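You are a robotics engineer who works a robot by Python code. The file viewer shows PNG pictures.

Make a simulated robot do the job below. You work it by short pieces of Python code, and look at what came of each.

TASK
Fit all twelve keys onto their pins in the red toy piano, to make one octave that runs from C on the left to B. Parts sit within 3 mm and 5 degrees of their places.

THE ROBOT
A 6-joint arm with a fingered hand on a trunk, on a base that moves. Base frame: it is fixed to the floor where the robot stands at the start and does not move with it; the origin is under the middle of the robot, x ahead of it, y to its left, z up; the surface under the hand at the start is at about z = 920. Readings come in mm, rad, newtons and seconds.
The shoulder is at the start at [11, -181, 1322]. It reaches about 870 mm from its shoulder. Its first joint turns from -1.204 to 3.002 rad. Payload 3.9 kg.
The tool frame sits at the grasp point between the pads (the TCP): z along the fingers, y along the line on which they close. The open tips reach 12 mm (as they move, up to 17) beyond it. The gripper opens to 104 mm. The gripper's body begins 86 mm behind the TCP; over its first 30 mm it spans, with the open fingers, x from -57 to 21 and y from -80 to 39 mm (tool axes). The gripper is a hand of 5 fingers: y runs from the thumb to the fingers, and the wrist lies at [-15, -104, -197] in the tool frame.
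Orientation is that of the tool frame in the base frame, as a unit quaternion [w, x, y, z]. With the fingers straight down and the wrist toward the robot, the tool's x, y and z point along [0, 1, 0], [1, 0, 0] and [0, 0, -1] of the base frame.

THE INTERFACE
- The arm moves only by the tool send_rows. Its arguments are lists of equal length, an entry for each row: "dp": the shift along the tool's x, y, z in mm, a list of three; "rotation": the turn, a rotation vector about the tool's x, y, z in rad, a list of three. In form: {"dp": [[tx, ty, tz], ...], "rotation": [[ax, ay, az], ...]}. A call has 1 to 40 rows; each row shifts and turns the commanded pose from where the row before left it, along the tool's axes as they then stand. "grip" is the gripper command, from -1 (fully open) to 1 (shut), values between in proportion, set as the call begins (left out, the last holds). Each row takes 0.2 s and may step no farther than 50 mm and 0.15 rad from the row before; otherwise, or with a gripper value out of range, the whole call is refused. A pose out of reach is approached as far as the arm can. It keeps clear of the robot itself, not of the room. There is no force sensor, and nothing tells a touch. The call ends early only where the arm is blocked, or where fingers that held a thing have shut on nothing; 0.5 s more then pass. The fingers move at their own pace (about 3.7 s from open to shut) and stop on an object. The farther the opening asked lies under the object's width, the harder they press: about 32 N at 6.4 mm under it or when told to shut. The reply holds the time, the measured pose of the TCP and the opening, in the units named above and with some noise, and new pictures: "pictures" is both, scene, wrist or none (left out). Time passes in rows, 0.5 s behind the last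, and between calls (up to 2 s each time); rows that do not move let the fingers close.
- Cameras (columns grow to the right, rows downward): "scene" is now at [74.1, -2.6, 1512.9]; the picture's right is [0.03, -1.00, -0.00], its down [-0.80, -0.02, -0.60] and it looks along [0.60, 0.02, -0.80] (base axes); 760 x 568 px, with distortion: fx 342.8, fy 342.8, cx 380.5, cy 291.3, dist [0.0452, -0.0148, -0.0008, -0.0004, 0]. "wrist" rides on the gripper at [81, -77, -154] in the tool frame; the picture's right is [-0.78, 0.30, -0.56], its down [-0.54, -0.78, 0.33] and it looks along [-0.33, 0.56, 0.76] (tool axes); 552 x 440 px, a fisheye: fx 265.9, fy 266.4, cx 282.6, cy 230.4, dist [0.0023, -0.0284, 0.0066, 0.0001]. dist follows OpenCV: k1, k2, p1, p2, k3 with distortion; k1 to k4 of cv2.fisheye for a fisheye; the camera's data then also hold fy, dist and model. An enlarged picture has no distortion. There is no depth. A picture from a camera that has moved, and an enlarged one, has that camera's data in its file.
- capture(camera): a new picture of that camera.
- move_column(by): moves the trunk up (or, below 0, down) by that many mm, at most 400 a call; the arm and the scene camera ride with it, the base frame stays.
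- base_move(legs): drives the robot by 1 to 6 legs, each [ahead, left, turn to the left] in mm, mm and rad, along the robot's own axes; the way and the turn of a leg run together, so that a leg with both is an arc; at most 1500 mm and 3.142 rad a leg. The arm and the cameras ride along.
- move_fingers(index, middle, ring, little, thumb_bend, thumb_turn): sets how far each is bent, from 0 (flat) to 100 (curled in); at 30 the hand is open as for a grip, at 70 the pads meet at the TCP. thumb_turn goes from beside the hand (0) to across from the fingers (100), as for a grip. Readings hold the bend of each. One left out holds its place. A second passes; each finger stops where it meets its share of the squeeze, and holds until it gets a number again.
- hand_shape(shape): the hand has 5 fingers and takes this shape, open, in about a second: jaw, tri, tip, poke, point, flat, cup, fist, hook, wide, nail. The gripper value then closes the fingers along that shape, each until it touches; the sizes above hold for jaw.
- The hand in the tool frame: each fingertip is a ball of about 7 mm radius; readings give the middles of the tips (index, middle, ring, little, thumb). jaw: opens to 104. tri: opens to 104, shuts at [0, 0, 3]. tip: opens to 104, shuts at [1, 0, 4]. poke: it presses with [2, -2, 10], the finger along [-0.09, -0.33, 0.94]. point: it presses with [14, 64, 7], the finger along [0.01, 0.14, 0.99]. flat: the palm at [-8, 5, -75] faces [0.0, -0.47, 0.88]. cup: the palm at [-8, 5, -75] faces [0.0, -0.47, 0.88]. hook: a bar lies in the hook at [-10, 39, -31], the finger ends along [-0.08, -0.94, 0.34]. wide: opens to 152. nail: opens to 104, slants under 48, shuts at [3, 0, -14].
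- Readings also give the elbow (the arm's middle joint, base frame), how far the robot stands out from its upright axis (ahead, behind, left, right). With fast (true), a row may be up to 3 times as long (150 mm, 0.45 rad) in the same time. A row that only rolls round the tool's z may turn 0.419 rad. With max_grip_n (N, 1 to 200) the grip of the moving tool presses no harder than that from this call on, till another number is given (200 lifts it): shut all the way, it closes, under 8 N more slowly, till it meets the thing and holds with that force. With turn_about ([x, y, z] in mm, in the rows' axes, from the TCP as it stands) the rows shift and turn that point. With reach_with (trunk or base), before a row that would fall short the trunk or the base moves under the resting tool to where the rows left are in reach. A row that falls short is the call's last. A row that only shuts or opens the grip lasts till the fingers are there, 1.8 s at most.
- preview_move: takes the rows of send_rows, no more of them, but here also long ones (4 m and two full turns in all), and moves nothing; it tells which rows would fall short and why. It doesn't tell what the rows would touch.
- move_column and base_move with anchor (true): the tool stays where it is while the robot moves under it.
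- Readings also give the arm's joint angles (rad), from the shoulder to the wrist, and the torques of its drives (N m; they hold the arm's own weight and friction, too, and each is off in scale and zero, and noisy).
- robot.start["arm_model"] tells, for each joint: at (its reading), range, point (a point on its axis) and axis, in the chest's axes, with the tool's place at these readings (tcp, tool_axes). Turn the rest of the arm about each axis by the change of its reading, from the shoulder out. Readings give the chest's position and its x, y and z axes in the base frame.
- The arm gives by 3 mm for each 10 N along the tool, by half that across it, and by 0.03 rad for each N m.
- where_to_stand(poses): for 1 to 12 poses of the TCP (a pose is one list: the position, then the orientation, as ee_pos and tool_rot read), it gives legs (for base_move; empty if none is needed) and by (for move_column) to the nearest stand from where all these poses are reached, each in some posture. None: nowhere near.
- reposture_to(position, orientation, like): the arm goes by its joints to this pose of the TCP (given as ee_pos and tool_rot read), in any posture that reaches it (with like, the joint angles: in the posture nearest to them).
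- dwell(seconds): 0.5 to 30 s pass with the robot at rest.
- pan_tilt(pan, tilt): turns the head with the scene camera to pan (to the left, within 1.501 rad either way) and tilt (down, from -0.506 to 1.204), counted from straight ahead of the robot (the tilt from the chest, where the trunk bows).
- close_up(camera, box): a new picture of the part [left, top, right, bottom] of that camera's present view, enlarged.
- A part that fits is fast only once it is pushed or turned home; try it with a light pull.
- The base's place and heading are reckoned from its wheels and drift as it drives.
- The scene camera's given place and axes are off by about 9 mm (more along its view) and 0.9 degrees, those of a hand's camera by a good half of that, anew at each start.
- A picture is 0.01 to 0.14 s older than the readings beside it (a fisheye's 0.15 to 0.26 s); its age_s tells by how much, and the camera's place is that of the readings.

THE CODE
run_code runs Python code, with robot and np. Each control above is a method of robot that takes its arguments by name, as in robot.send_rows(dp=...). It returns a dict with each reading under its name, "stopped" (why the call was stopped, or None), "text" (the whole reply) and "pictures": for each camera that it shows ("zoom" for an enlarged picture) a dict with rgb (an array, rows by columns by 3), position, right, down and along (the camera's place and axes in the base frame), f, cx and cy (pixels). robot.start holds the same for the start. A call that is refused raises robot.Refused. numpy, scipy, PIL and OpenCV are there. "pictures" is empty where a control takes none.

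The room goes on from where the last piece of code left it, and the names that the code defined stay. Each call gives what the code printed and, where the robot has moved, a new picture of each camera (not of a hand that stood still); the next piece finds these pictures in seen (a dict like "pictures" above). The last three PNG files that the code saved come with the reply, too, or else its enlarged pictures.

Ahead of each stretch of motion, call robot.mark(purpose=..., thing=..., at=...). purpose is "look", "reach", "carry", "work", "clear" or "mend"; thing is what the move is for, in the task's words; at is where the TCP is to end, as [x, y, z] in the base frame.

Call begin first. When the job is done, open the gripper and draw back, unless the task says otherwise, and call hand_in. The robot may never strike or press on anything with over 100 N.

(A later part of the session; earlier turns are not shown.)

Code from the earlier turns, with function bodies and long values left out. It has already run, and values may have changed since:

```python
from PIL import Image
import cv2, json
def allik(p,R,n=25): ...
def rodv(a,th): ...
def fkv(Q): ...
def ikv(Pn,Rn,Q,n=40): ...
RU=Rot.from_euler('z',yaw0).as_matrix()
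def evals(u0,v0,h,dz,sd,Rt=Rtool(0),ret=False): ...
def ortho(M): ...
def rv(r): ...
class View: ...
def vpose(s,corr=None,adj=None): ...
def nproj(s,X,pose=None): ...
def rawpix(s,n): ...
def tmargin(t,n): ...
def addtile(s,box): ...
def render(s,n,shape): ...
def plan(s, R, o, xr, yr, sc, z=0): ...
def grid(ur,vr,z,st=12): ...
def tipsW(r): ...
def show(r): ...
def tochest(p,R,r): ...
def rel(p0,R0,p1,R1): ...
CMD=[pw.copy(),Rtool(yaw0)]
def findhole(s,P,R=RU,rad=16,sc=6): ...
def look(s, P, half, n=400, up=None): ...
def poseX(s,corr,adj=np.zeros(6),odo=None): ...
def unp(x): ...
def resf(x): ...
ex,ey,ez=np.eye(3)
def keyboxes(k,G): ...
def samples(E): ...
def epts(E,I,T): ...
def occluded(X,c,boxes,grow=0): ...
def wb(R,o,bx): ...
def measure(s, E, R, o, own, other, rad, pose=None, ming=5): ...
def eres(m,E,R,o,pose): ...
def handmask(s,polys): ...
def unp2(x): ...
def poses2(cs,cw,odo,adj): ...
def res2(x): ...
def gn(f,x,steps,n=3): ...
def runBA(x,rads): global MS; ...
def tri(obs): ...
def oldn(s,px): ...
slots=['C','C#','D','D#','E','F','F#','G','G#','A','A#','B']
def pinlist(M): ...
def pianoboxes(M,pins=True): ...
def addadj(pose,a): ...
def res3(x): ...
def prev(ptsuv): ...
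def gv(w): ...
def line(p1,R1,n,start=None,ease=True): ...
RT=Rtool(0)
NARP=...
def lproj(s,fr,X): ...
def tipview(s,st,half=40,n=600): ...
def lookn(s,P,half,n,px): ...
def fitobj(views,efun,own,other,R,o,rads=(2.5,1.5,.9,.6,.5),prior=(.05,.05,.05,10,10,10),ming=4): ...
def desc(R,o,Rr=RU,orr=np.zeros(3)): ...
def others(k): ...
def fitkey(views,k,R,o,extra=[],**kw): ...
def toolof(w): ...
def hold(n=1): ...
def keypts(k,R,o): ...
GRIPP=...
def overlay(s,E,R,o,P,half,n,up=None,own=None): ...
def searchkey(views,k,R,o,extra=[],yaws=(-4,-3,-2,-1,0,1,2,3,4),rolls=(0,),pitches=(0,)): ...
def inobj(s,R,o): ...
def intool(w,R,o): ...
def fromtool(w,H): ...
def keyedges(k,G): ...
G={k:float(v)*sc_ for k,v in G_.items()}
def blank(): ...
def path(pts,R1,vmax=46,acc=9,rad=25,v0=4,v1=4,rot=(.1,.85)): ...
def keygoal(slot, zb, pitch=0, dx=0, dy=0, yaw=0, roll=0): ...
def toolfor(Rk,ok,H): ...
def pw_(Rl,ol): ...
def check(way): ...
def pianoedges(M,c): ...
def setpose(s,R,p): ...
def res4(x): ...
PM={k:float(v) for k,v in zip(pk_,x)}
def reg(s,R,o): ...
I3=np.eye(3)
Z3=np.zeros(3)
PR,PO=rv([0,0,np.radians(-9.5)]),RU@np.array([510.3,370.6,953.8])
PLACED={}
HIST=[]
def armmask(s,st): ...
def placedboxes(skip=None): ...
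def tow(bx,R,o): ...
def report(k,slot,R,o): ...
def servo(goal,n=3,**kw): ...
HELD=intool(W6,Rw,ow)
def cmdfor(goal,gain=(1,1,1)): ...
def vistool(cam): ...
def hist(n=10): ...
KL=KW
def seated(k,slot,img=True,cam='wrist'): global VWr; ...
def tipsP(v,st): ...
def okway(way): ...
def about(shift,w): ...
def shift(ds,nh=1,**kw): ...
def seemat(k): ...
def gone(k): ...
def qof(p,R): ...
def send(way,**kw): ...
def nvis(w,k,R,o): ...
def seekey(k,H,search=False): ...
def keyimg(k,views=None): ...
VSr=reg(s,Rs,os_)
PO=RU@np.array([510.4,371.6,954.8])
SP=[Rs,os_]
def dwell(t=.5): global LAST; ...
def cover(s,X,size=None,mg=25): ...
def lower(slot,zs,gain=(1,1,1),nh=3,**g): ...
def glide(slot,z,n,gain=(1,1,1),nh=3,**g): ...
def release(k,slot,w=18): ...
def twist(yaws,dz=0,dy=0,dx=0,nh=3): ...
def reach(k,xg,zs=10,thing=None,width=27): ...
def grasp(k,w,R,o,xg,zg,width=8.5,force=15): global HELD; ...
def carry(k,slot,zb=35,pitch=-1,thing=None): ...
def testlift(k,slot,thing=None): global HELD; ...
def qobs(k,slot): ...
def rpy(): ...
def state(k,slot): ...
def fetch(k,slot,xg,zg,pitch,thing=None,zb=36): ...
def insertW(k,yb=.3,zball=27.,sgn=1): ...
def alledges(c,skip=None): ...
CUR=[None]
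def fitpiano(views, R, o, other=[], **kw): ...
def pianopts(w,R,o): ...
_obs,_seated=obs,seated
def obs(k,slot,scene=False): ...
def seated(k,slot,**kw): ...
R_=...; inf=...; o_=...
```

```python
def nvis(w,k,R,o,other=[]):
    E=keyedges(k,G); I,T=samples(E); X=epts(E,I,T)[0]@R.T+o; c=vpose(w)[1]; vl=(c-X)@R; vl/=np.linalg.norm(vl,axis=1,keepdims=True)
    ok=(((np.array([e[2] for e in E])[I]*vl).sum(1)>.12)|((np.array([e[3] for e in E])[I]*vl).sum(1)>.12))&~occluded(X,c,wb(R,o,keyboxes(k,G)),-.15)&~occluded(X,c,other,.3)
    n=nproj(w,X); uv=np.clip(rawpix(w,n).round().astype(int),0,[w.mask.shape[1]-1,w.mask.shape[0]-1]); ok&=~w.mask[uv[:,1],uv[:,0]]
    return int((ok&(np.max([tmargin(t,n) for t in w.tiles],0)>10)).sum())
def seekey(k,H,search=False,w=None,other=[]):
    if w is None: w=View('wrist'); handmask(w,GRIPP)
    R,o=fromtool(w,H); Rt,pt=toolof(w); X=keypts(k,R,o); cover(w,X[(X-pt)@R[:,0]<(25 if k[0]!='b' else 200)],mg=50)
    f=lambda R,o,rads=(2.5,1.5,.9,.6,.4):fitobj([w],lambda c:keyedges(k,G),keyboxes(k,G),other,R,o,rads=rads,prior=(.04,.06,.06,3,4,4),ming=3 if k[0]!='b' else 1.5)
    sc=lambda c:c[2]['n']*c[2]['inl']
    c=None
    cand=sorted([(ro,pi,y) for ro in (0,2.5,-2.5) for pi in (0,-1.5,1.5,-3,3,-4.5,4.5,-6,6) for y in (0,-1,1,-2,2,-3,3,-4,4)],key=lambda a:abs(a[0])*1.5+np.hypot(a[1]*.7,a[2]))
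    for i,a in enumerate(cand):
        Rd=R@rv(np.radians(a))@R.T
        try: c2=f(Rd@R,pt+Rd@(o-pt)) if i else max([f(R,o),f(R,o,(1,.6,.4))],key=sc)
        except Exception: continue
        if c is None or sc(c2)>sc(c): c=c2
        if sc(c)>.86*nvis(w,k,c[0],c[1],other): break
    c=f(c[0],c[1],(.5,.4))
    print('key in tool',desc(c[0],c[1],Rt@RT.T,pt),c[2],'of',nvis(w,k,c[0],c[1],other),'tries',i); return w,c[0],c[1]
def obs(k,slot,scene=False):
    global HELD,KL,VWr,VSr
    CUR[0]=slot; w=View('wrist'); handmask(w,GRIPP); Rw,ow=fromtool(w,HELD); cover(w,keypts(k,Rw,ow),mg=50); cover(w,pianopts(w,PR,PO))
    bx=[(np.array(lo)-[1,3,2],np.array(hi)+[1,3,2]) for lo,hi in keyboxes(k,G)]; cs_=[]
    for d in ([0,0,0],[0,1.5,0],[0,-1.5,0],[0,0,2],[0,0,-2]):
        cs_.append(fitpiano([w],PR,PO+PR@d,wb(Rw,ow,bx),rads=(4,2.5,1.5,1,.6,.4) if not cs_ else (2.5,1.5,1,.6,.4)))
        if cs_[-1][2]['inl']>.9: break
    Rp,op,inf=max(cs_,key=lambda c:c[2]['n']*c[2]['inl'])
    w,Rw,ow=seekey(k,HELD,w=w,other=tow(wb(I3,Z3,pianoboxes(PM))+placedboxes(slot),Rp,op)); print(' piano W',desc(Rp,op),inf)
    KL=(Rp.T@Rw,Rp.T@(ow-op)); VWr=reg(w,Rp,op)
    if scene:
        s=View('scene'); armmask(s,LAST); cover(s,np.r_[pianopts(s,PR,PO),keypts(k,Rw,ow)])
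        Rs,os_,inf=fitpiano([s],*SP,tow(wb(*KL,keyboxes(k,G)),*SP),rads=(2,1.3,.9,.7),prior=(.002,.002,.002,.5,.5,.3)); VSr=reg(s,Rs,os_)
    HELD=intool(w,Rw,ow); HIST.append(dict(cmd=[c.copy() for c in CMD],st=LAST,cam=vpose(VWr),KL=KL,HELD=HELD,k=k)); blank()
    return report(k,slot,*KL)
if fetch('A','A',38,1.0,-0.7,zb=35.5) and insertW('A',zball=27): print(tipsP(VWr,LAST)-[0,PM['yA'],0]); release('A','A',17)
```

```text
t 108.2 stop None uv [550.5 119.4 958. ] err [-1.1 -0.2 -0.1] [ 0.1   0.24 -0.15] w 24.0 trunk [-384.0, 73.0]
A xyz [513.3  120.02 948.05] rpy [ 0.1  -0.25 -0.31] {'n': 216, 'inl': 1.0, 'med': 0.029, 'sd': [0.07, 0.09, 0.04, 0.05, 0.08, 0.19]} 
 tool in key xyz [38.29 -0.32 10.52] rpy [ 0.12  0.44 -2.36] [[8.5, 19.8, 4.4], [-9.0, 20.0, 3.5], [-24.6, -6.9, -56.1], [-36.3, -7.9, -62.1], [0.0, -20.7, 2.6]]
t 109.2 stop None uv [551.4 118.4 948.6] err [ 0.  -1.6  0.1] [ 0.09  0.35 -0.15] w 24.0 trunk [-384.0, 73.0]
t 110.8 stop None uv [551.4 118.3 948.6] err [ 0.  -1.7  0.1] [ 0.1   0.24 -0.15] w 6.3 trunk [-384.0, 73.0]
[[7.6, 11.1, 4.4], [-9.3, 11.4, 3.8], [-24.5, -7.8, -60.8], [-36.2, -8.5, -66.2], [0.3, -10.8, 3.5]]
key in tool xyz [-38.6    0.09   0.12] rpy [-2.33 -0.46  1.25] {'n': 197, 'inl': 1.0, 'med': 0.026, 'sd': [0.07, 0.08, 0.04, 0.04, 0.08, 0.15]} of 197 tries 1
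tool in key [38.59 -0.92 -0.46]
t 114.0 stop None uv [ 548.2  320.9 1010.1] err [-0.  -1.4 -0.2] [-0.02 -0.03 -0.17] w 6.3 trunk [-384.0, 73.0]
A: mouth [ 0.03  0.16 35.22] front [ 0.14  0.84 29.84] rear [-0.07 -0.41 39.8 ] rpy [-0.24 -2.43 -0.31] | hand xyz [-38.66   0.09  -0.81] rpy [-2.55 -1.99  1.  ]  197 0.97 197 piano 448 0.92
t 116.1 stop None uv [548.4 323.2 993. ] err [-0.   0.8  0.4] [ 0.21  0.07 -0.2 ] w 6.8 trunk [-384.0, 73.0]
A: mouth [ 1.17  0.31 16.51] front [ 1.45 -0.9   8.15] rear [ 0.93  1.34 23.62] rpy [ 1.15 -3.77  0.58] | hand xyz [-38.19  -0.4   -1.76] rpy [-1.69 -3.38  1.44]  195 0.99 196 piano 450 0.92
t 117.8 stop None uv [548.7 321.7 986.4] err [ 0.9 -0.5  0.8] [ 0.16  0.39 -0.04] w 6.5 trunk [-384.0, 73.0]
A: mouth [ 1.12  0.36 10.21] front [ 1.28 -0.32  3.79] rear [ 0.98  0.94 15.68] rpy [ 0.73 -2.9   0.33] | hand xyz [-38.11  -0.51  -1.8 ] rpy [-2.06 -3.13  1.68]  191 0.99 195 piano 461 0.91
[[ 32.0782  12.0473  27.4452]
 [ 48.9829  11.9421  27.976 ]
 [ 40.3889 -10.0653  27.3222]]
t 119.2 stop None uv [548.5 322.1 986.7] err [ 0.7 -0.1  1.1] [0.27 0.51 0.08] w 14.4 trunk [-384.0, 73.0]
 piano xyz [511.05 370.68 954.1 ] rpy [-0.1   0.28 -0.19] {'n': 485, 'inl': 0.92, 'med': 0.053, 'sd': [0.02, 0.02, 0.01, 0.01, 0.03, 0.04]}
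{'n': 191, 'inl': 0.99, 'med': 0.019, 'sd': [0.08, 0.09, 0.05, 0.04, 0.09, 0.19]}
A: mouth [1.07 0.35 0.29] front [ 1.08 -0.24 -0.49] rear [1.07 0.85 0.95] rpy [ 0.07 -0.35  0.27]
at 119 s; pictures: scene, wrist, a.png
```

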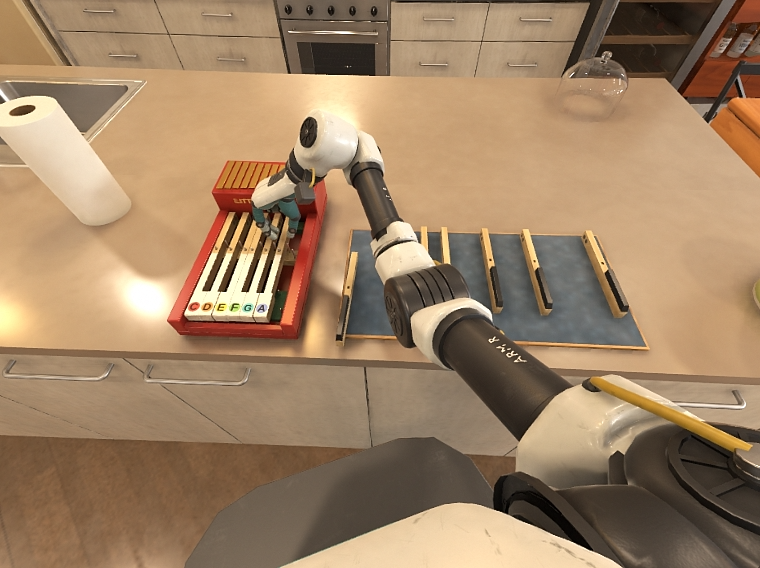

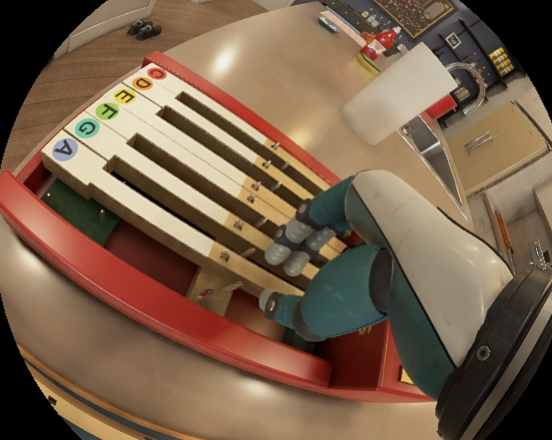

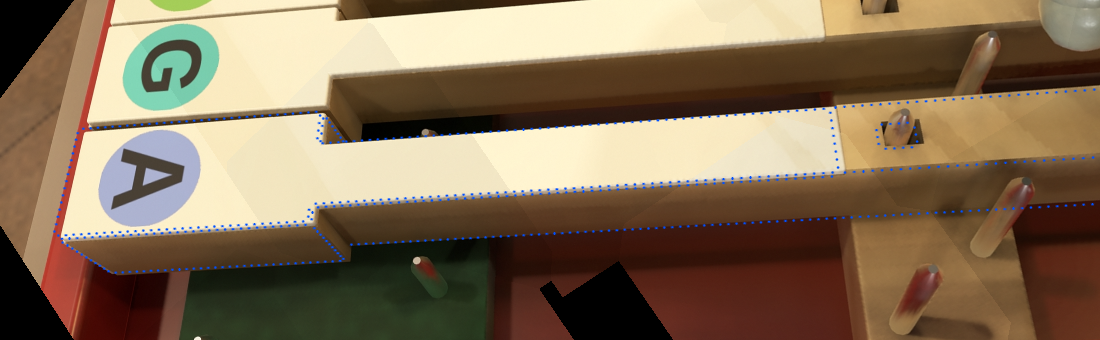

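```python
print(fetch('B','B',38,1.6,-0.7,zb=35.5)); obs('B','B',True); keyimg('B',[VWr,VSr]); hist(1)
```

```text
t 122.5 stop None uv [551.3 -13.  958.1] err [ 0.1 -0.4  0. ] [-0.02  0.34  0.03] w 24.0 trunk [-384.0, 73.0]
B xyz [511.48 -13.59 948.31] rpy [-0.08 -0.05 -0.23] {'n': 211, 'inl': 1.0, 'med': 0.016, 'sd': [0.07, 0.1, 0.04, 0.05, 0.09, 0.2]} 
 tool in key xyz [38.8  -0.56 10.24] rpy [-0.01  0.4  -2.46] [[8.4, 20.0, 4.0], [-8.3, 20.8, 3.9], [-25.9, -6.8, -55.6], [-37.0, -8.6, -61.6], [-1.4, -21.2, 3.1]]
t 123.6 stop None uv [549.8 -13.1 949. ] err [-0.6 -1.1 -0.4] [0.1  0.24 0.03] w 24.0 trunk [-384.0, 73.0]
t 125.1 stop None uv [549.8 -13.2 948.8] err [-0.7 -1.2 -0.6] [-0.02  0.34  0.03] w 6.0 trunk [-384.0, 73.0]
[[9.7, 10.3, 3.6], [-9.5, 10.4, 4.3], [-25.0, -7.6, -59.5], [-36.5, -7.4, -67.2], [0.4, -11.1, 2.6]]
key in tool xyz [-38.03  -0.73  -0.64] rpy [-0.97 -0.47  1.69] {'n': 192, 'inl': 1.0, 'med': 0.02, 'sd': [0.07, 0.1, 0.05, 0.05, 0.1, 0.2]} of 192 tries 0
tool in key [38.04 -0.4   0.33]
t 128.7 stop None uv [ 546.4  296.6 1010.3] err [-1.2  0.7 -0.8] [-0.17  0.19 -0.41] w 5.4 trunk [-384.0, 73.0]
B: mouth [-0.3   1.14 35.67] front [-0.18  2.6  30.4 ] rear [-0.4  -0.11 40.15] rpy [ 0.03 -2.38 -0.66] | hand xyz [-38.17  -0.73  -1.45] rpy [-0.87 -2.14  1.31]  192 1.0 192 piano 455 0.88
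True
key in tool xyz [-38.18  -0.75  -1.42] rpy [-0.87 -2.17  1.3 ] {'n': 191, 'inl': 1.0, 'med': 0.021, 'sd': [0.07, 0.11, 0.05, 0.05, 0.11, 0.22]} of 192 tries 0
 piano W xyz [509.61 371.66 953.36] rpy [-0.05  0.15 -0.16] {'n': 456, 'inl': 0.88, 'med': 0.052, 'sd': [0.03, 0.03, 0.02, 0.01, 0.04, 0.05]}
B: mouth [-0.31  1.11 35.74] front [-0.19  2.59 30.4 ] rear [-0.41 -0.15 40.28] rpy [ 0.03 -2.41 -0.67]
vis-cmd [-0.47  0.43  1.01] [-0.05 -0.01 -0.26] read-cmd [-1.18  0.67 -0.79]
at 129 s; pictures: scene, wrist, a.png
```

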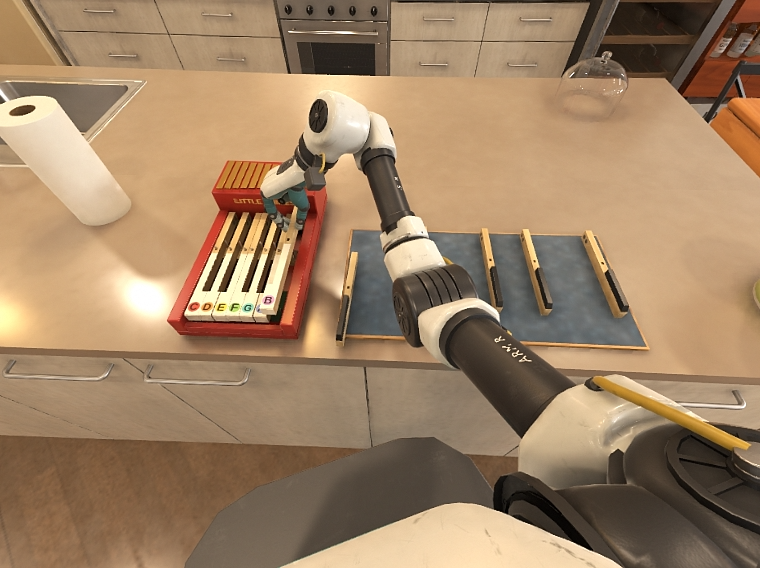

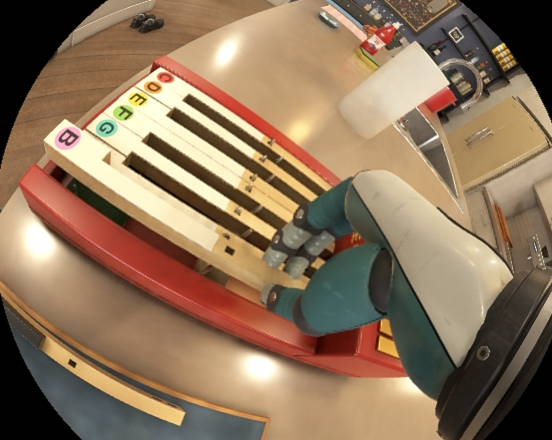

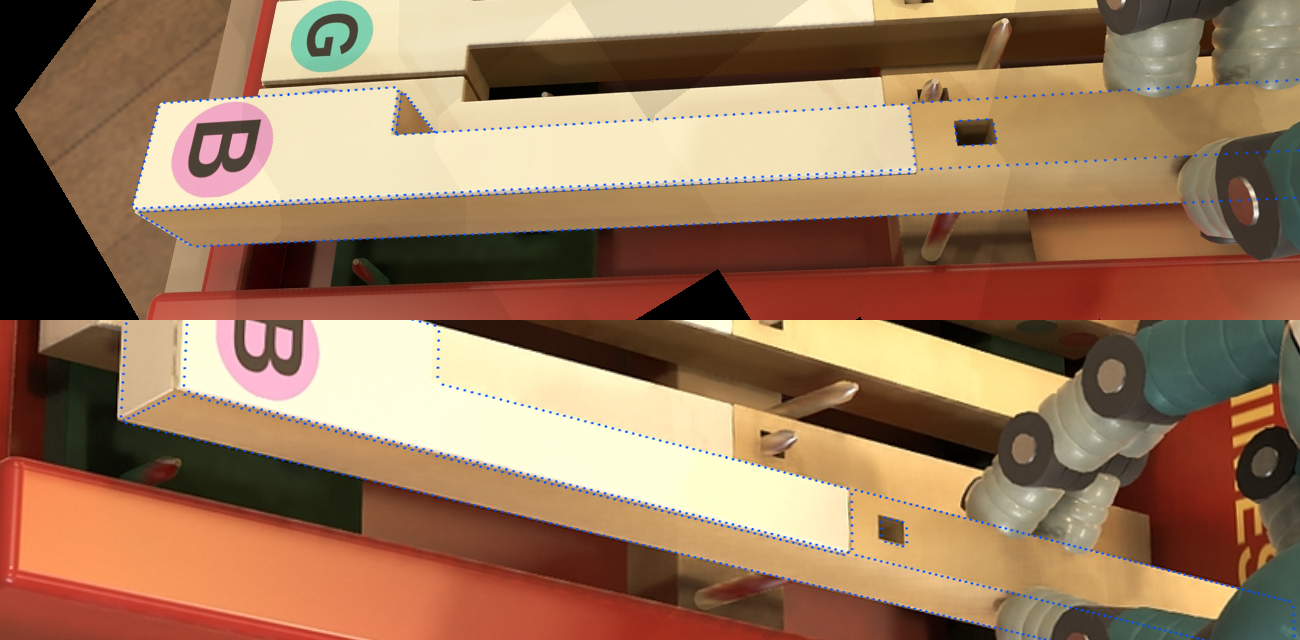

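```python
if insertW('B',yb=.3,zball=28.): print(tipsP(VWr,LAST)-[0,PM['yB'],0]); release('B','B',17)
```

```text
t 130.8 stop None uv [548.2 294.8 993. ] err [ 0.1 -0.6  0.1] [-0.01  0.27 -0.22] w 5.2 trunk [-384.0, 73.0]
B: mouth [ 0.91 -0.49 17.02] front [ 1.08 -0.15 10.52] rear [ 0.77 -0.78 22.56] rpy [-1.34 -2.94 -0.19] | hand xyz [-38.17  -0.24  -2.21] rpy [-2.29 -2.75  0.84]  149 1.0 151 piano 476 0.87
t 132.5 stop None uv [546.9 296.8 988.6] err [-0.5  1.4  1.5] [-0.09  0.27  0.  ] w 5.2 trunk [-384.0, 73.0]
B: mouth [-0.49 -0.06 11.63] front [-0.31 -0.47  4.91] rear [-0.64  0.29 17.35] rpy [-1.26 -3.04  0.15] | hand xyz [-38.1   -0.11  -1.98] rpy [-2.33 -2.41  0.64]  139 1.0 139 piano 470 0.87
[[30.1707 11.1008 28.5281]
 [45.6665 11.8587 29.6133]
 [37.2787 -9.9989 30.6097]]
t 134.1 stop None uv [546.8 296.4 988.1] err [-0.6  1.   1. ] [0.13 0.4  0.01] w 14.8 trunk [-384.0, 73.0]
 piano xyz [509.9  371.23 954.43] rpy [ 0.03  0.13 -0.13] {'n': 491, 'inl': 0.89, 'med': 0.049, 'sd': [0.02, 0.02, 0.01, 0.01, 0.04, 0.05]}
{'n': 134, 'inl': 0.85, 'med': 0.087, 'sd': [0.23, 0.15, 0.08, 0.07, 0.15, 0.3]}
B: mouth [ 0.22 -1.33  1.02] front [ 0.23 -0.76 -0.15] rear [ 0.21 -1.82  2.02] rpy [-2.91 -0.52 -0.27]
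at 134 s; pictures: scene, wrist, a.png
```

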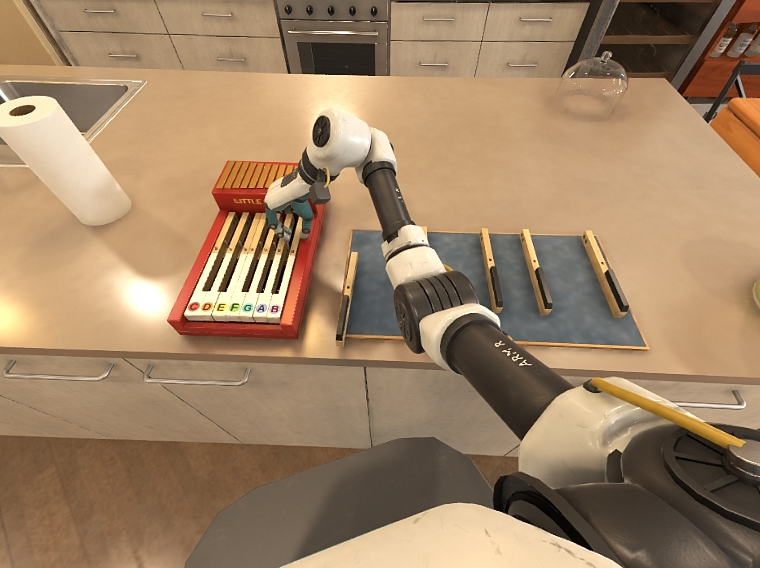

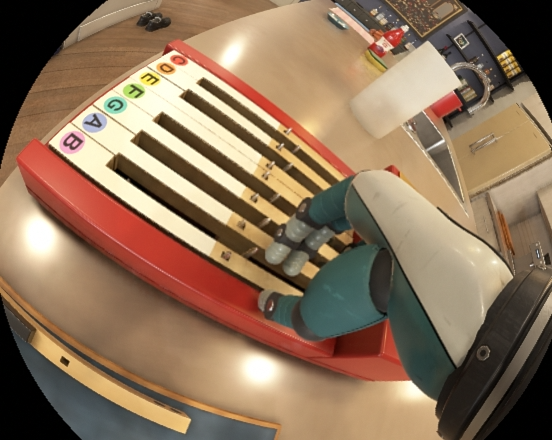

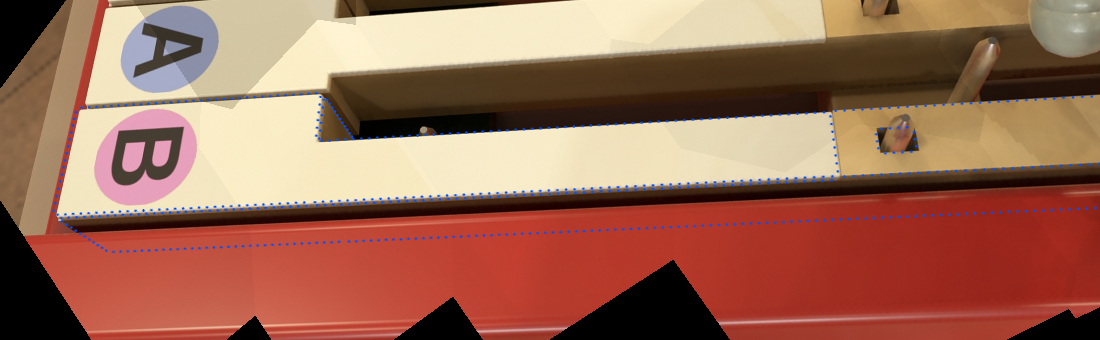

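```python
R_,o_,inf=fitobj([VWr],lambda c:[e for e in keyedges('B',G) if max(e[0][2],e[1][2])>-.5],keyboxes('B',G),[],*keygoal('B',.3,-.35),rads=(1,.6,.4),prior=(.001,.0005,.01,1,1,.02)); report('B','B',R_,o_); print(inf); PLACED['B']=('B',R_,o_)
GY=np.radians(-2)
if reach('b2',-40,thing='black key for C sharp'):
    w,R,o=seemat('b2')
    Image.fromarray(overlay(w,keyedges('b2',G),R,o,o+R@[-45,0,-5],100,1300,up=RU@ey,own=keyboxes('b2',G))[450:850]).save('a.png')
```

```text
B: mouth [ 0.34 -0.04  0.3 ] front [ 0.34 -0.09 -0.5 ] rear [0.33 0.01 0.98] rpy [-0.01 -0.36  0.02]
{'n': 95, 'inl': 0.99, 'med': 0.023, 'sd': [0.06, 0.02, 0.02, 0.03, 0.02, 0.02]}
t 137.0 stop None uv [488.7  32.1 969.5] err [-0.6  0.5 -0.2] [ 0.21  0.36 -0.31] w 25.2 trunk [-384.0, 73.0]
b2 xyz [528.43  30.57 949.33] rpy [-0.05 -0.07 -0.14] {'n': 119, 'inl': 0.96, 'med': 0.035, 'sd': [0.07, 0.17, 0.08, 0.03, 0.1, 0.21]} 
 tool in key xyz [-38.71   1.44  21.52] rpy [ 0.18  0.35 -2.16] [[9.0, 21.8, 3.9], [-7.8, 20.8, 3.8], [-25.0, -6.8, -55.3], [-37.2, -8.1, -61.6], [0.6, -20.8, 3.0]]
at 137 s; pictures: scene, wrist, a.png
```

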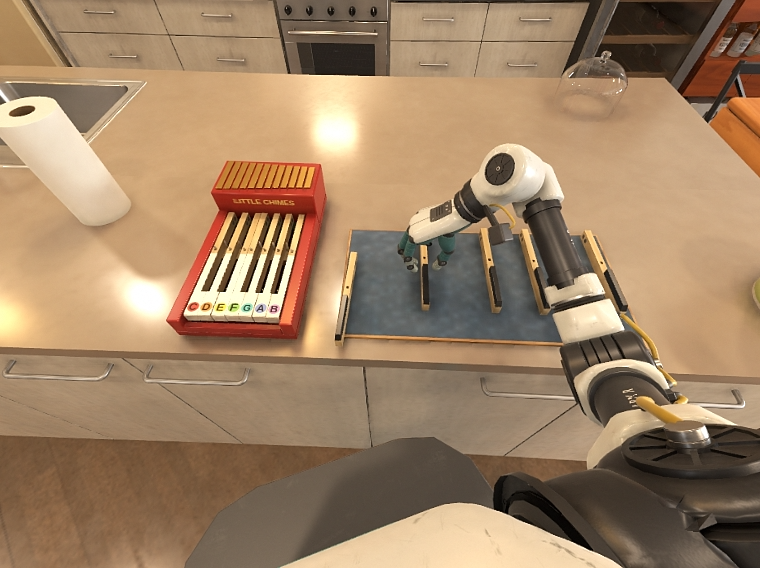

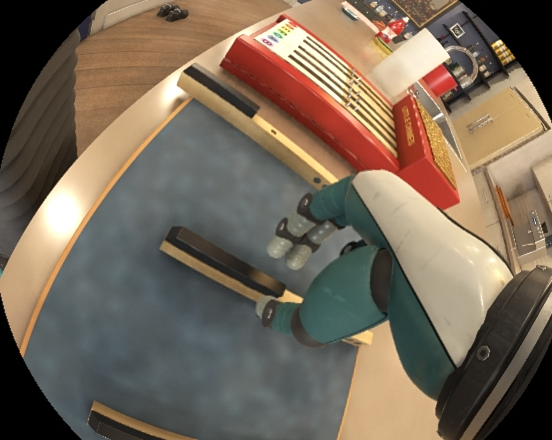

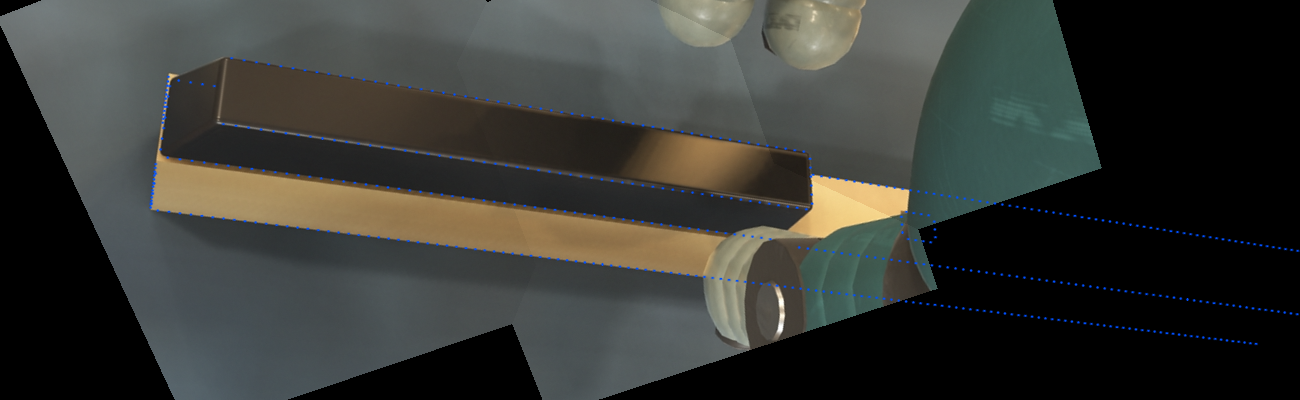

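```python
WB0=(w,R,o)
print(grasp('b2',w,R,o,-40.5,12.0,width=0,force=18))
w=View('wrist'); Rb,ob=fromtool(w,HELD); cover(w,keypts('b2',Rb,ob),mg=60); WB1=(w,Rb,ob)
Image.fromarray(np.vstack([overlay(w,keyedges('b2',G),Rb,ob,ob+Rb@[x,0,-5],65,1300,up=RU@ey,own=keyboxes('b2',G))[450:850] for x in (-65,50)])).save('a.png')
Image.fromarray(cv2.resize(w.raw['rgb'][220:360,240:420],None,fx=6,fy=6,interpolation=cv2.INTER_CUBIC)).save('b.png')
```

```text
t 137.9 stop None uv [487.2  30.  961.3] err [-0.4 -0.1  1.1] [ 0.21  0.36 -0.31] w 25.2 trunk [-384.0, 73.0]
t 139.6 stop None uv [488.2  30.2 962. ] err [0.6 0.1 1.8] [ 0.21  0.36 -0.42] w 2.0 trunk [-384.0, 73.0]
[[9.6, 9.4, 4.9], [-9.5, 10.0, 2.2], [-24.8, -7.8, -61.1], [-35.8, -7.9, -67.3], [0.7, -9.4, 2.9]]
key in tool xyz [ 40.61   3.16 -13.02] rpy [-1.62 -0.44  3.61] {'n': 116, 'inl': 1.0, 'med': 0.04, 'sd': [0.08, 0.07, 0.03, 0.04, 0.05, 0.11]} of 117 tries 2
tool in key [-40.64  -0.97  13.27]
True
at 140 s; pictures: scene, wrist, a.png, b.png
```

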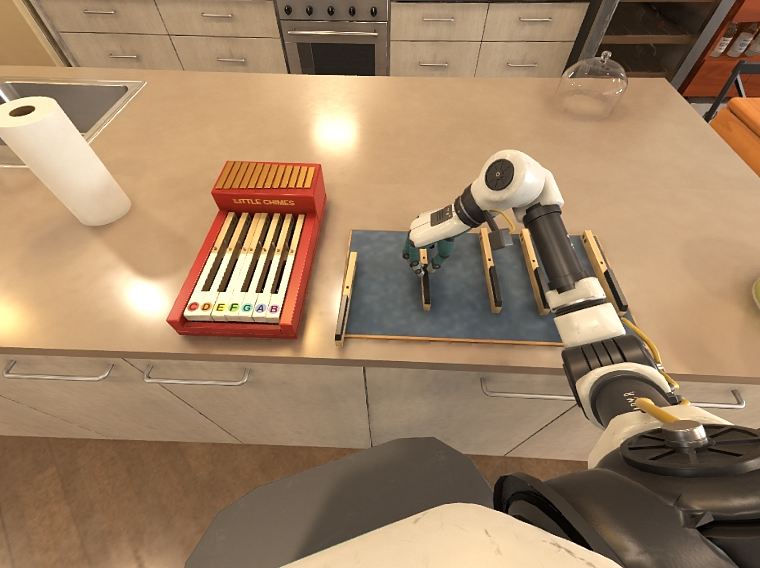

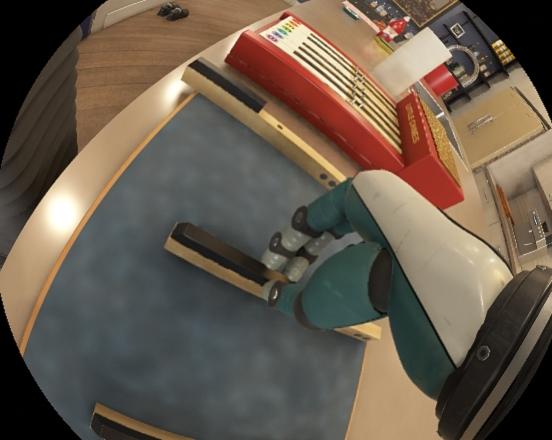

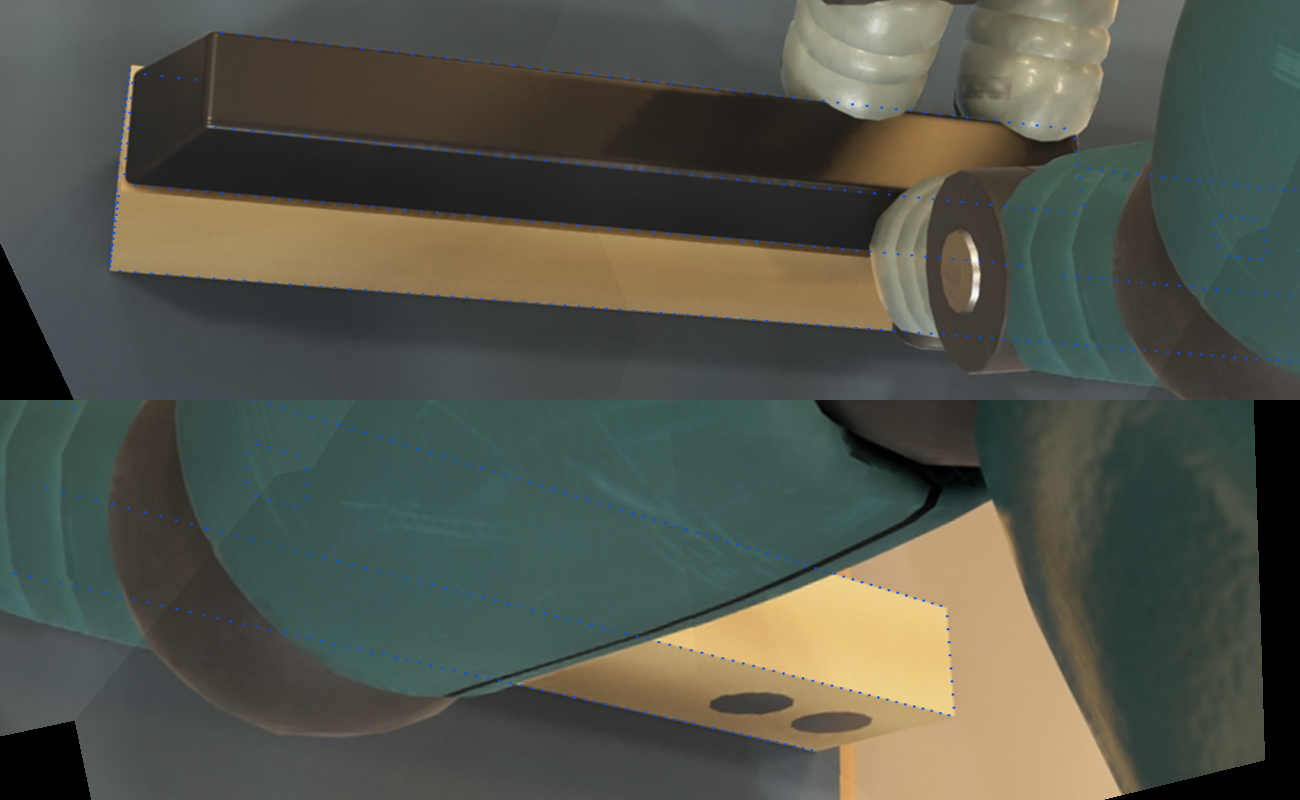

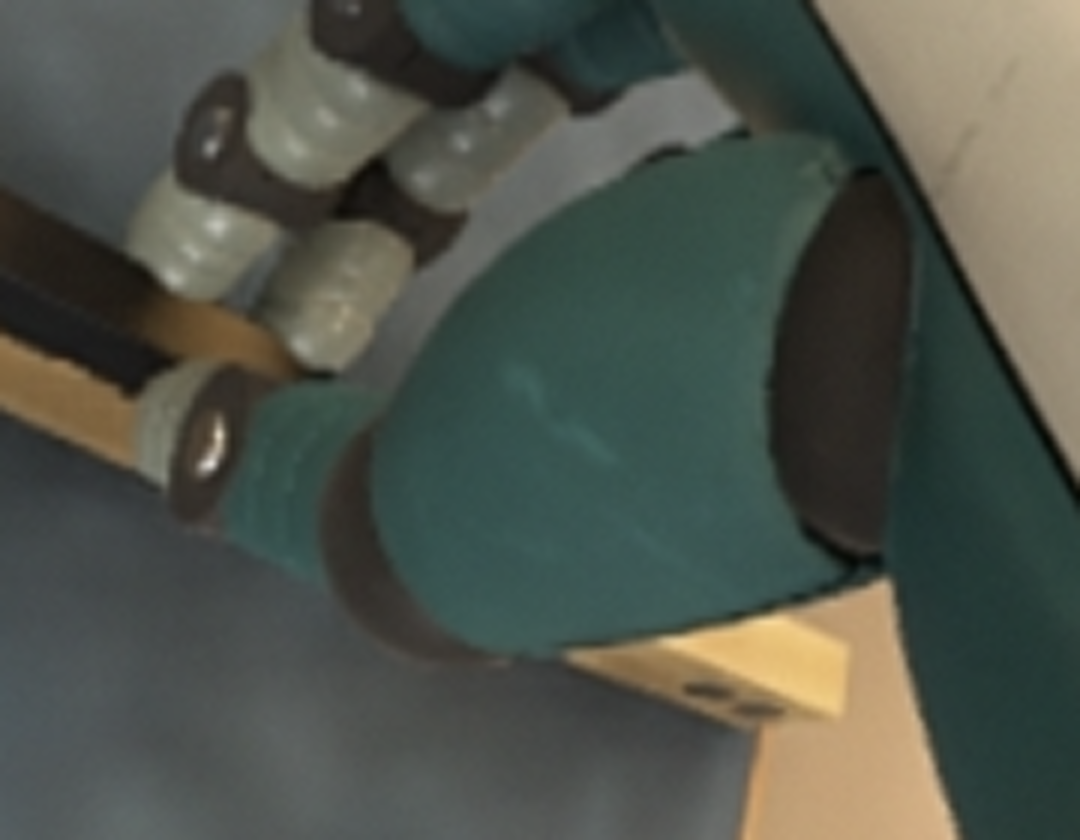

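```python
GRIPP=[[(258,258),(275,222),(305,192),(352,168),(420,170),(552,260),(552,440),(420,440),(386,319),(360,327),(335,332),(305,334),(262,310),(259,288),(272,278),(290,283),(270,274)]]
_keyedges=keyedges; G['cb']=10.9
def keyedges(k,G):
    E=_keyedges(k,G)
    if k[0]=='b':
        for sg in (1,-1):
            E.append(((G['brear'],sg*G['bw']/2,-G['h']),(G['brear'],sg*G['bw']/2,0),sg*ey,sg*ey,2))
            E.append(((G['bfront'],sg*G['bw']/2,0),(G['c0'],sg*G['bw']/2,0),sg*ey,sg*ey,4))
    return E
for ww,R_,o_ in (WB0,WB1):
    handmask(ww,GRIPP+(NARP if ww is WB0[0] else [])); R_,o_,inf=fitobj([ww],lambda c:keyedges('b2',G),keyboxes('b2',G),[],R_,o_,rads=(1,.6,.4,.4),ming=1.5); print(desc(R_,o_),inf)
    E=keyedges('b2',G); m=measure(ww,E,R_,o_,keyboxes('b2',G),[],.4,None,1.5); rr=eres(m,E,R_,o_,vpose(ww))*m['sig']; print({int(i):(int((m['I']==i).sum()),round(float(np.median(rr[m['I']==i])),2)) for i in set(m['I'])})
HELD=intool(ww,R_,o_)
print(testlift('b2','C#','black key for C sharp'),(-HELD[0].T@HELD[1]).round(2),LAST['fingertips'])
```

```text
xyz [528.42  30.5  949.35] rpy [-0.01 -0.13 -0.2 ] {'n': 118, 'inl': 1.0, 'med': 0.018, 'sd': [0.12, 0.27, 0.11, 0.04, 0.25, 0.62]}
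{6: (17, 0.01), 10: (28, -0.02), 11: (15, -0.07), 12: (25, 0.0), 13: (9, -0.01), 17: (5, 0.02), 21: (19, 0.09)}
xyz [527.96  32.99 947.7 ] rpy [-1.56 -0.15  1.3 ] {'n': 156, 'inl': 1.0, 'med': 0.028, 'sd': [0.1, 0.13, 0.05, 0.04, 0.1, 0.21]}
{4: (5, -0.04), 6: (13, 0.01), 9: (14, 0.01), 10: (40, -0.02), 11: (15, -0.12), 12: (23, 0.02), 13: (9, 0.06), 15: (6, -0.0), 17: (5, -0.06), 20: (9, -0.0), 21: (17, 0.09)}
t 140.6 stop None uv [488.2  30.  976.6] err [ 0.6 -0.1  0.4] [ 0.21  0.36 -0.31] w 1.9 trunk [-384.0, 73.0]
key in tool xyz [ 40.45   5.02 -14.27] rpy [-2.18  0.3   6.35] {'n': 143, 'inl': 0.97, 'med': 0.023, 'sd': [0.11, 0.13, 0.05, 0.04, 0.1, 0.22]} of 143 tries 2
True [-40.86  -1.04  13.94] [[9.4, 8.1, 4.7], [-7.7, 11.5, 4.0], [-25.1, -4.3, -64.8], [-36.6, -5.1, -69.6], [0.7, -9.4, 2.9]]
at 141 s; pictures: scene, wrist, a.png
```

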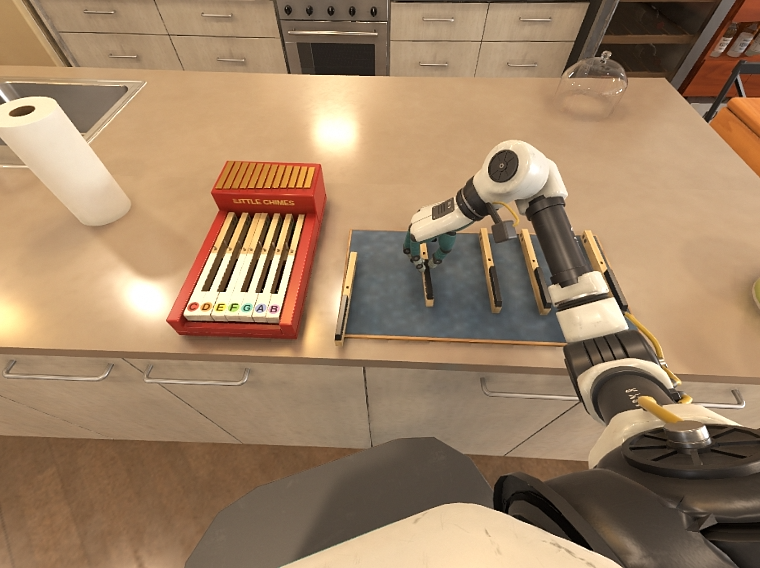

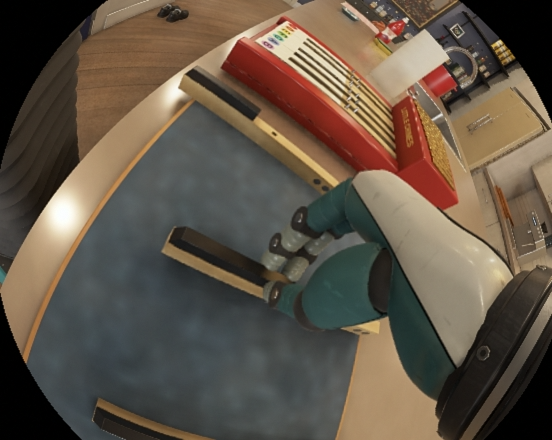

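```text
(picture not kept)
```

```python
dwell(1.5); w,R,o=seekey('b2',HELD); HELD=intool(w,R,o); blank(); print((-HELD[0].T@HELD[1]).round(2),LAST['fingertips'],LAST['grip_width'])
```

```text
key in tool xyz [ 39.96   5.53 -14.63] rpy [-2.14  0.77  7.21] {'n': 139, 'inl': 0.96, 'med': 0.022, 'sd': [0.11, 0.13, 0.05, 0.04, 0.1, 0.23]} of 140 tries 0
[-40.56  -0.99  13.97] [[9.7, 7.1, 4.2], [-9.4, 10.2, 3.4], [-25.6, -4.3, -66.1], [-37.1, -5.5, -70.2], [-0.2, -10.1, 3.9]] 1.6
at 142 s; pictures: scene, wrist, a.png
```

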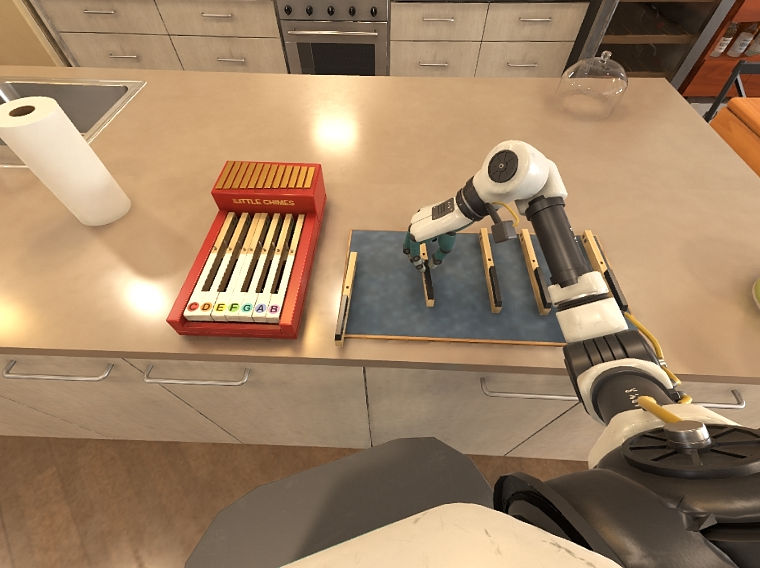

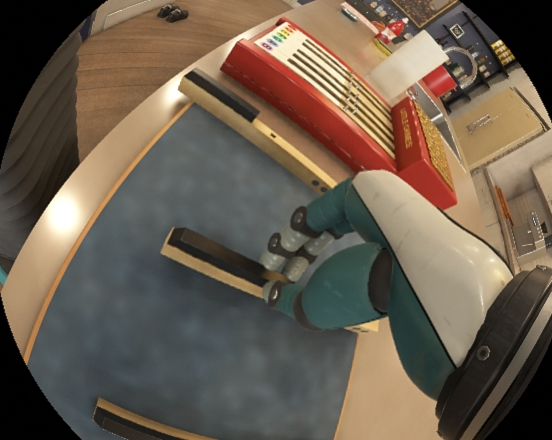

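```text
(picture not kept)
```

```python
if carry('b2','C#',zb=36,pitch=-1,thing='black key for C sharp'):
    obs('b2','C#',True); keyimg('b2',[VWr,VSr]); hist(1); print((-HELD[0].T@HELD[1]).round(2),LAST['fingertips'])
```

```text
t 146.0 stop None uv [ 484.5  432.3 1025.5] err [-0.7 -0.2  1.4] [-0.1   0.22  0.01] w 2.2 trunk [-384.0, 73.0]
key in tool xyz [ 38.69   3.78 -17.73] rpy [-0.38  5.28  5.34] {'n': 145, 'inl': 0.97, 'med': 0.017, 'sd': [0.1, 0.11, 0.05, 0.05, 0.09, 0.22]} of 145 tries 1
 piano W xyz [509.94 370.5  953.89] rpy [-0.02  0.21 -0.18] {'n': 611, 'inl': 0.91, 'med': 0.062, 'sd': [0.04, 0.02, 0.01, 0.01, 0.01, 0.03]}
C#: mouth [-3.74  0.37 34.31] front [-3.5   3.18 40.65] rear [-3.95 -2.17 28.58] rpy [ 1.94  3.54 -1.64]
vis-cmd [-0.56  0.59  1.55] [-0.11  0.11  0.12] read-cmd [-0.65 -0.23  1.45]
[-40.35  -0.2   14.07] [[9.7, 7.1, 4.2], [-9.4, 10.2, 3.4], [-25.6, -4.3, -66.1], [-37.1, -5.5, -70.2], [0.7, -9.8, 3.3]]
at 146 s; pictures: scene, wrist, a.png
```

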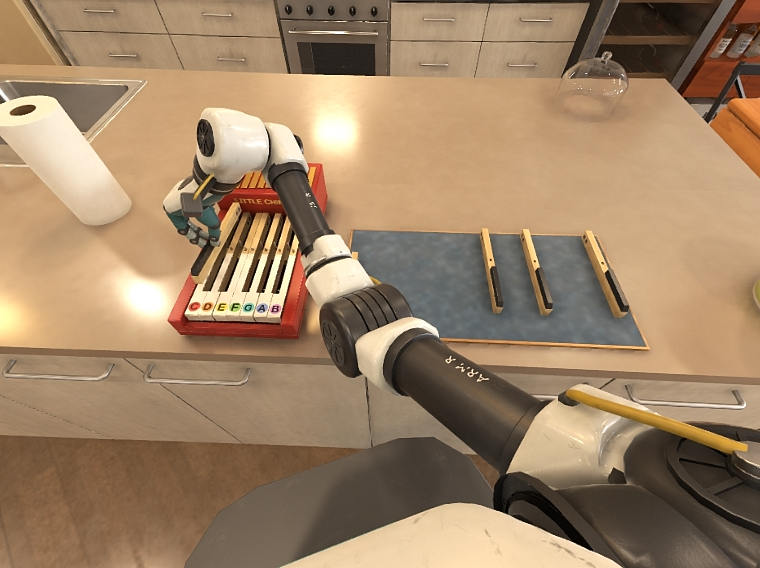

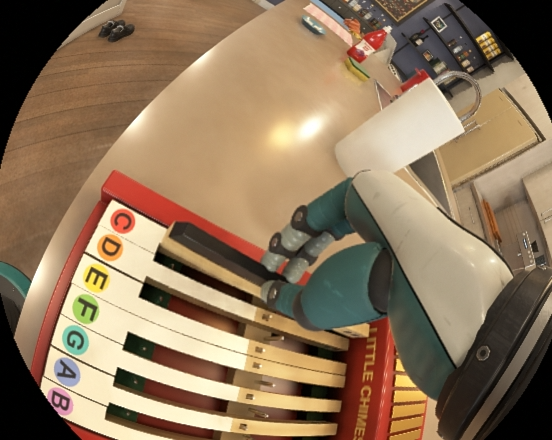

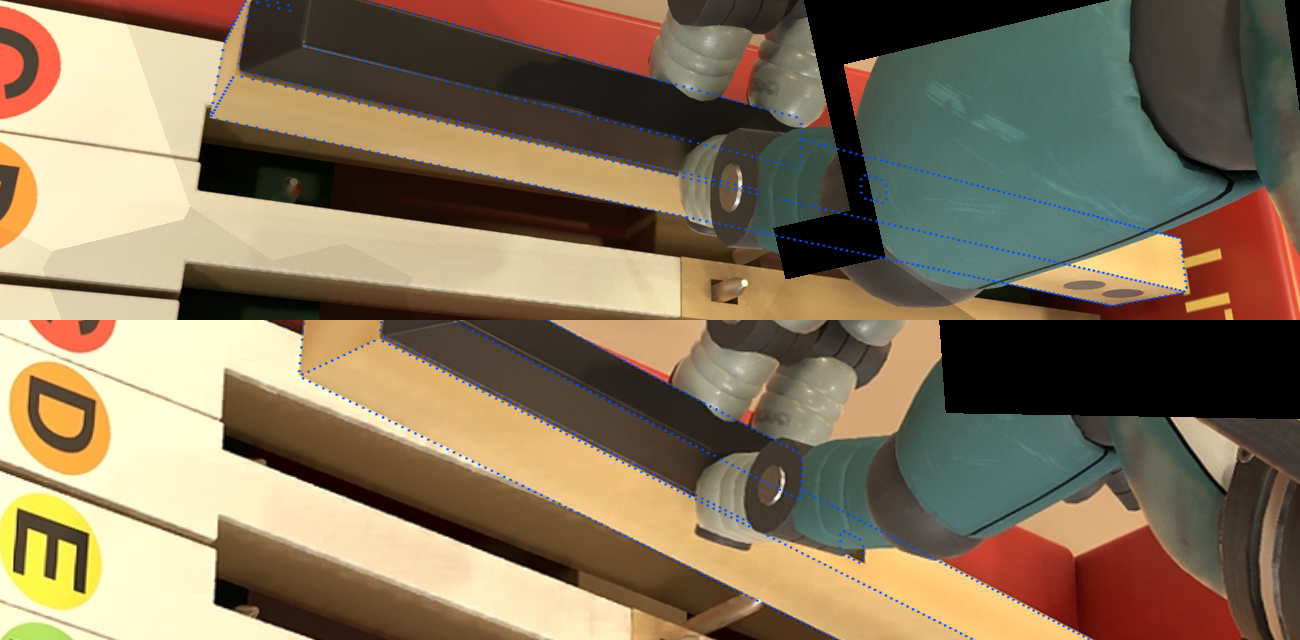

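```python
def csend(w,nh=3):
    w=w+[w[-1]]*nh
    if not check(w): raise RuntimeError('out of reach')
    return send(w)
def slotmid(slot):
    i=slots.index(slot); out=[]
    for x in (-95,105):
        ys=[(PLACED[s_][2]+PLACED[s_][1]@[x,0,0])[1] for s_ in (slots[i-1],slots[i+1])]; out.append((np.mean(ys)-PM['y'+slot],(ys[0]-ys[1])/2-12.53))
    return out
def insertB(k,slot,pt=.7,maxit=6):
    (yf,gf),(yr,gr)=slotmid(slot); yb=np.degrees((yr-yf)/200); print('slot mid',np.round([yf,gf,yr,gr,yb],2))
    m,f,r=state(k,slot); good=True; ntw=0
    for it in range(maxit):
        if not good: return False
        ro,pi,ya=rpy()
        if m[2]>29:
            if abs(m[1])<1.4 and abs(m[0])<1.8 and abs(ya-yb)<.9 and abs(ro)<1.5 and abs(pi-pt)<1.8 and m[2]<37:
                csend([cmdfor(keygoal(slot,z,pitch=pt,yaw=yb,dx=0,dy=0)) for z in [min(m[2]-.5,31.5),min(m[2]-1,29.8),28,25.5,22.5,19.5,17,15]])
            else: csend(line(*cmdfor(keygoal(slot,31.4,pitch=pt,yaw=yb)),3))
        elif m[2]>25: print('on the balance pin tip'); return False
        elif f[2]>18.7 or r[2]>19.3: print('rests on a neighbour'); return False
        elif m[2]>4.5 and f[2]>9:
            T=tipsP(VWr,LAST); zg=(KL[1]+KL[0]@[-40,0,-20])[2]; zf=max(1.0,zg-(T[:,2].min()-28.))
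            csend([cmdfor(keygoal(slot,m[2]+(zf-m[2])*b,pitch=pi*(1-b)+.2*b,yaw=0,dx=0,dy=m[1]*.3),(.5,.7,1)) for b in [.12,.35,.58,.76,.9,1]])
        elif f[2]<5 and m[2]<4.5: return True
        else: print('unclear'); return False
        m,f,r,good=qobs(k,slot)
    return False
if insertB('b2','C#'): print(tipsP(VWr,LAST)-[0,PM['yC#'],0]); release('b2','C#',16)
```

```text
slot mid [-0.08  1.87  0.02  2.04  0.03]
t 147.5 stop None uv [ 489.3  431.3 1020.1] err [ 2.  -0.8  0.8] [0.47 0.48 0.23] w 2.2 trunk [-384.0, 73.0]
C#: mouth [ 2.22 -0.1  30.87] front [ 2.22 -0.3  32.23] rear [ 2.21  0.08 29.63] rpy [0.45 0.77 0.11] | hand xyz [ 38.69   3.91 -18.  ] rpy [-0.49  5.22  5.3 ]  145 0.93 145 piano 594 0.91
t 148.7 stop None uv [ 489.3  431.3 1020. ] err [ 4.1 -1.2  0.2] [0.92 0.55 0.3 ] w 2.2 trunk [-384.0, 73.0]
C#: mouth [ 2.16 -0.16 30.85] front [ 2.17 -0.35 32.32] rear [ 2.15  0.01 29.52] rpy [0.55 0.83 0.1 ] | hand xyz [ 38.69   3.84 -17.91] rpy [-0.4   5.25  5.3 ]  145 0.96 145 piano 590 0.91
t 150.2 stop None uv [ 488.7  432.  1020.7] err [ 5.7 -1.2  0.5] [1.55 1.37 0.84] w 2.1 trunk [-384.0, 73.0]
C#: mouth [ 0.57  2.04 31.74] front [ 0.76 -3.7  33.87] rear [ 0.41  7.24 29.81] rpy [0.33 1.21 3.23] | hand xyz [ 38.72   5.66 -17.49] rpy [-0.54  5.05  7.93]  133 0.95 133 piano 608 0.92
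t 151.6 stop None uv [ 490.1  433.2 1019.6] err [ 7.9 -0.6  0.1] [1.88 1.93 2.64] w 2.1 trunk [-384.0, 73.0]
C#: mouth [ 2.42  1.21 30.63] front [ 2.51 -1.26 33.99] rear [ 2.35  3.45 27.59] rpy [0.5  1.9  1.38] | hand xyz [ 38.63   5.36 -17.86] rpy [-0.45  5.35  7.48]  137 0.96 137 piano 594 0.91
would fall short: row 2 (row 2: joint 4 at its end (1 is at the shoulder); short by 4.0 mm and 0.035 rad; the last pose is in reach with the trunk moved by -250.0 mm; with reach_with the robot looks for a place from which the rows are in reach)
Traceback (most recent call last):
  File "code76", line 29, in <module>
    if insertB('b2','C#'): print(tipsP(VWr,LAST)-[0,PM['yC#'],0]); release('b2','C#',16)
       ~~~~~~~^^^^^^^^^^^
  File "code76", line 19, in insertB
    else: csend(line(*cmdfor(keygoal(slot,31.4,pitch=pt,yaw=yb)),3))
          ~~~~~^^^^^^^^^^^^^^^^^^^^^^^^^^^^^^^^^^^^^^^^^^^^^^^^^^^^^
  File "code76", line 3, in csend
    if not check(w): raise RuntimeError('out of reach')
                     ^^^^^^^^^^^^^^^^^^^^^^^^^^^^^^^^^^
RuntimeError: out of reach
at 152 s; pictures: scene, wrist, a.png
```

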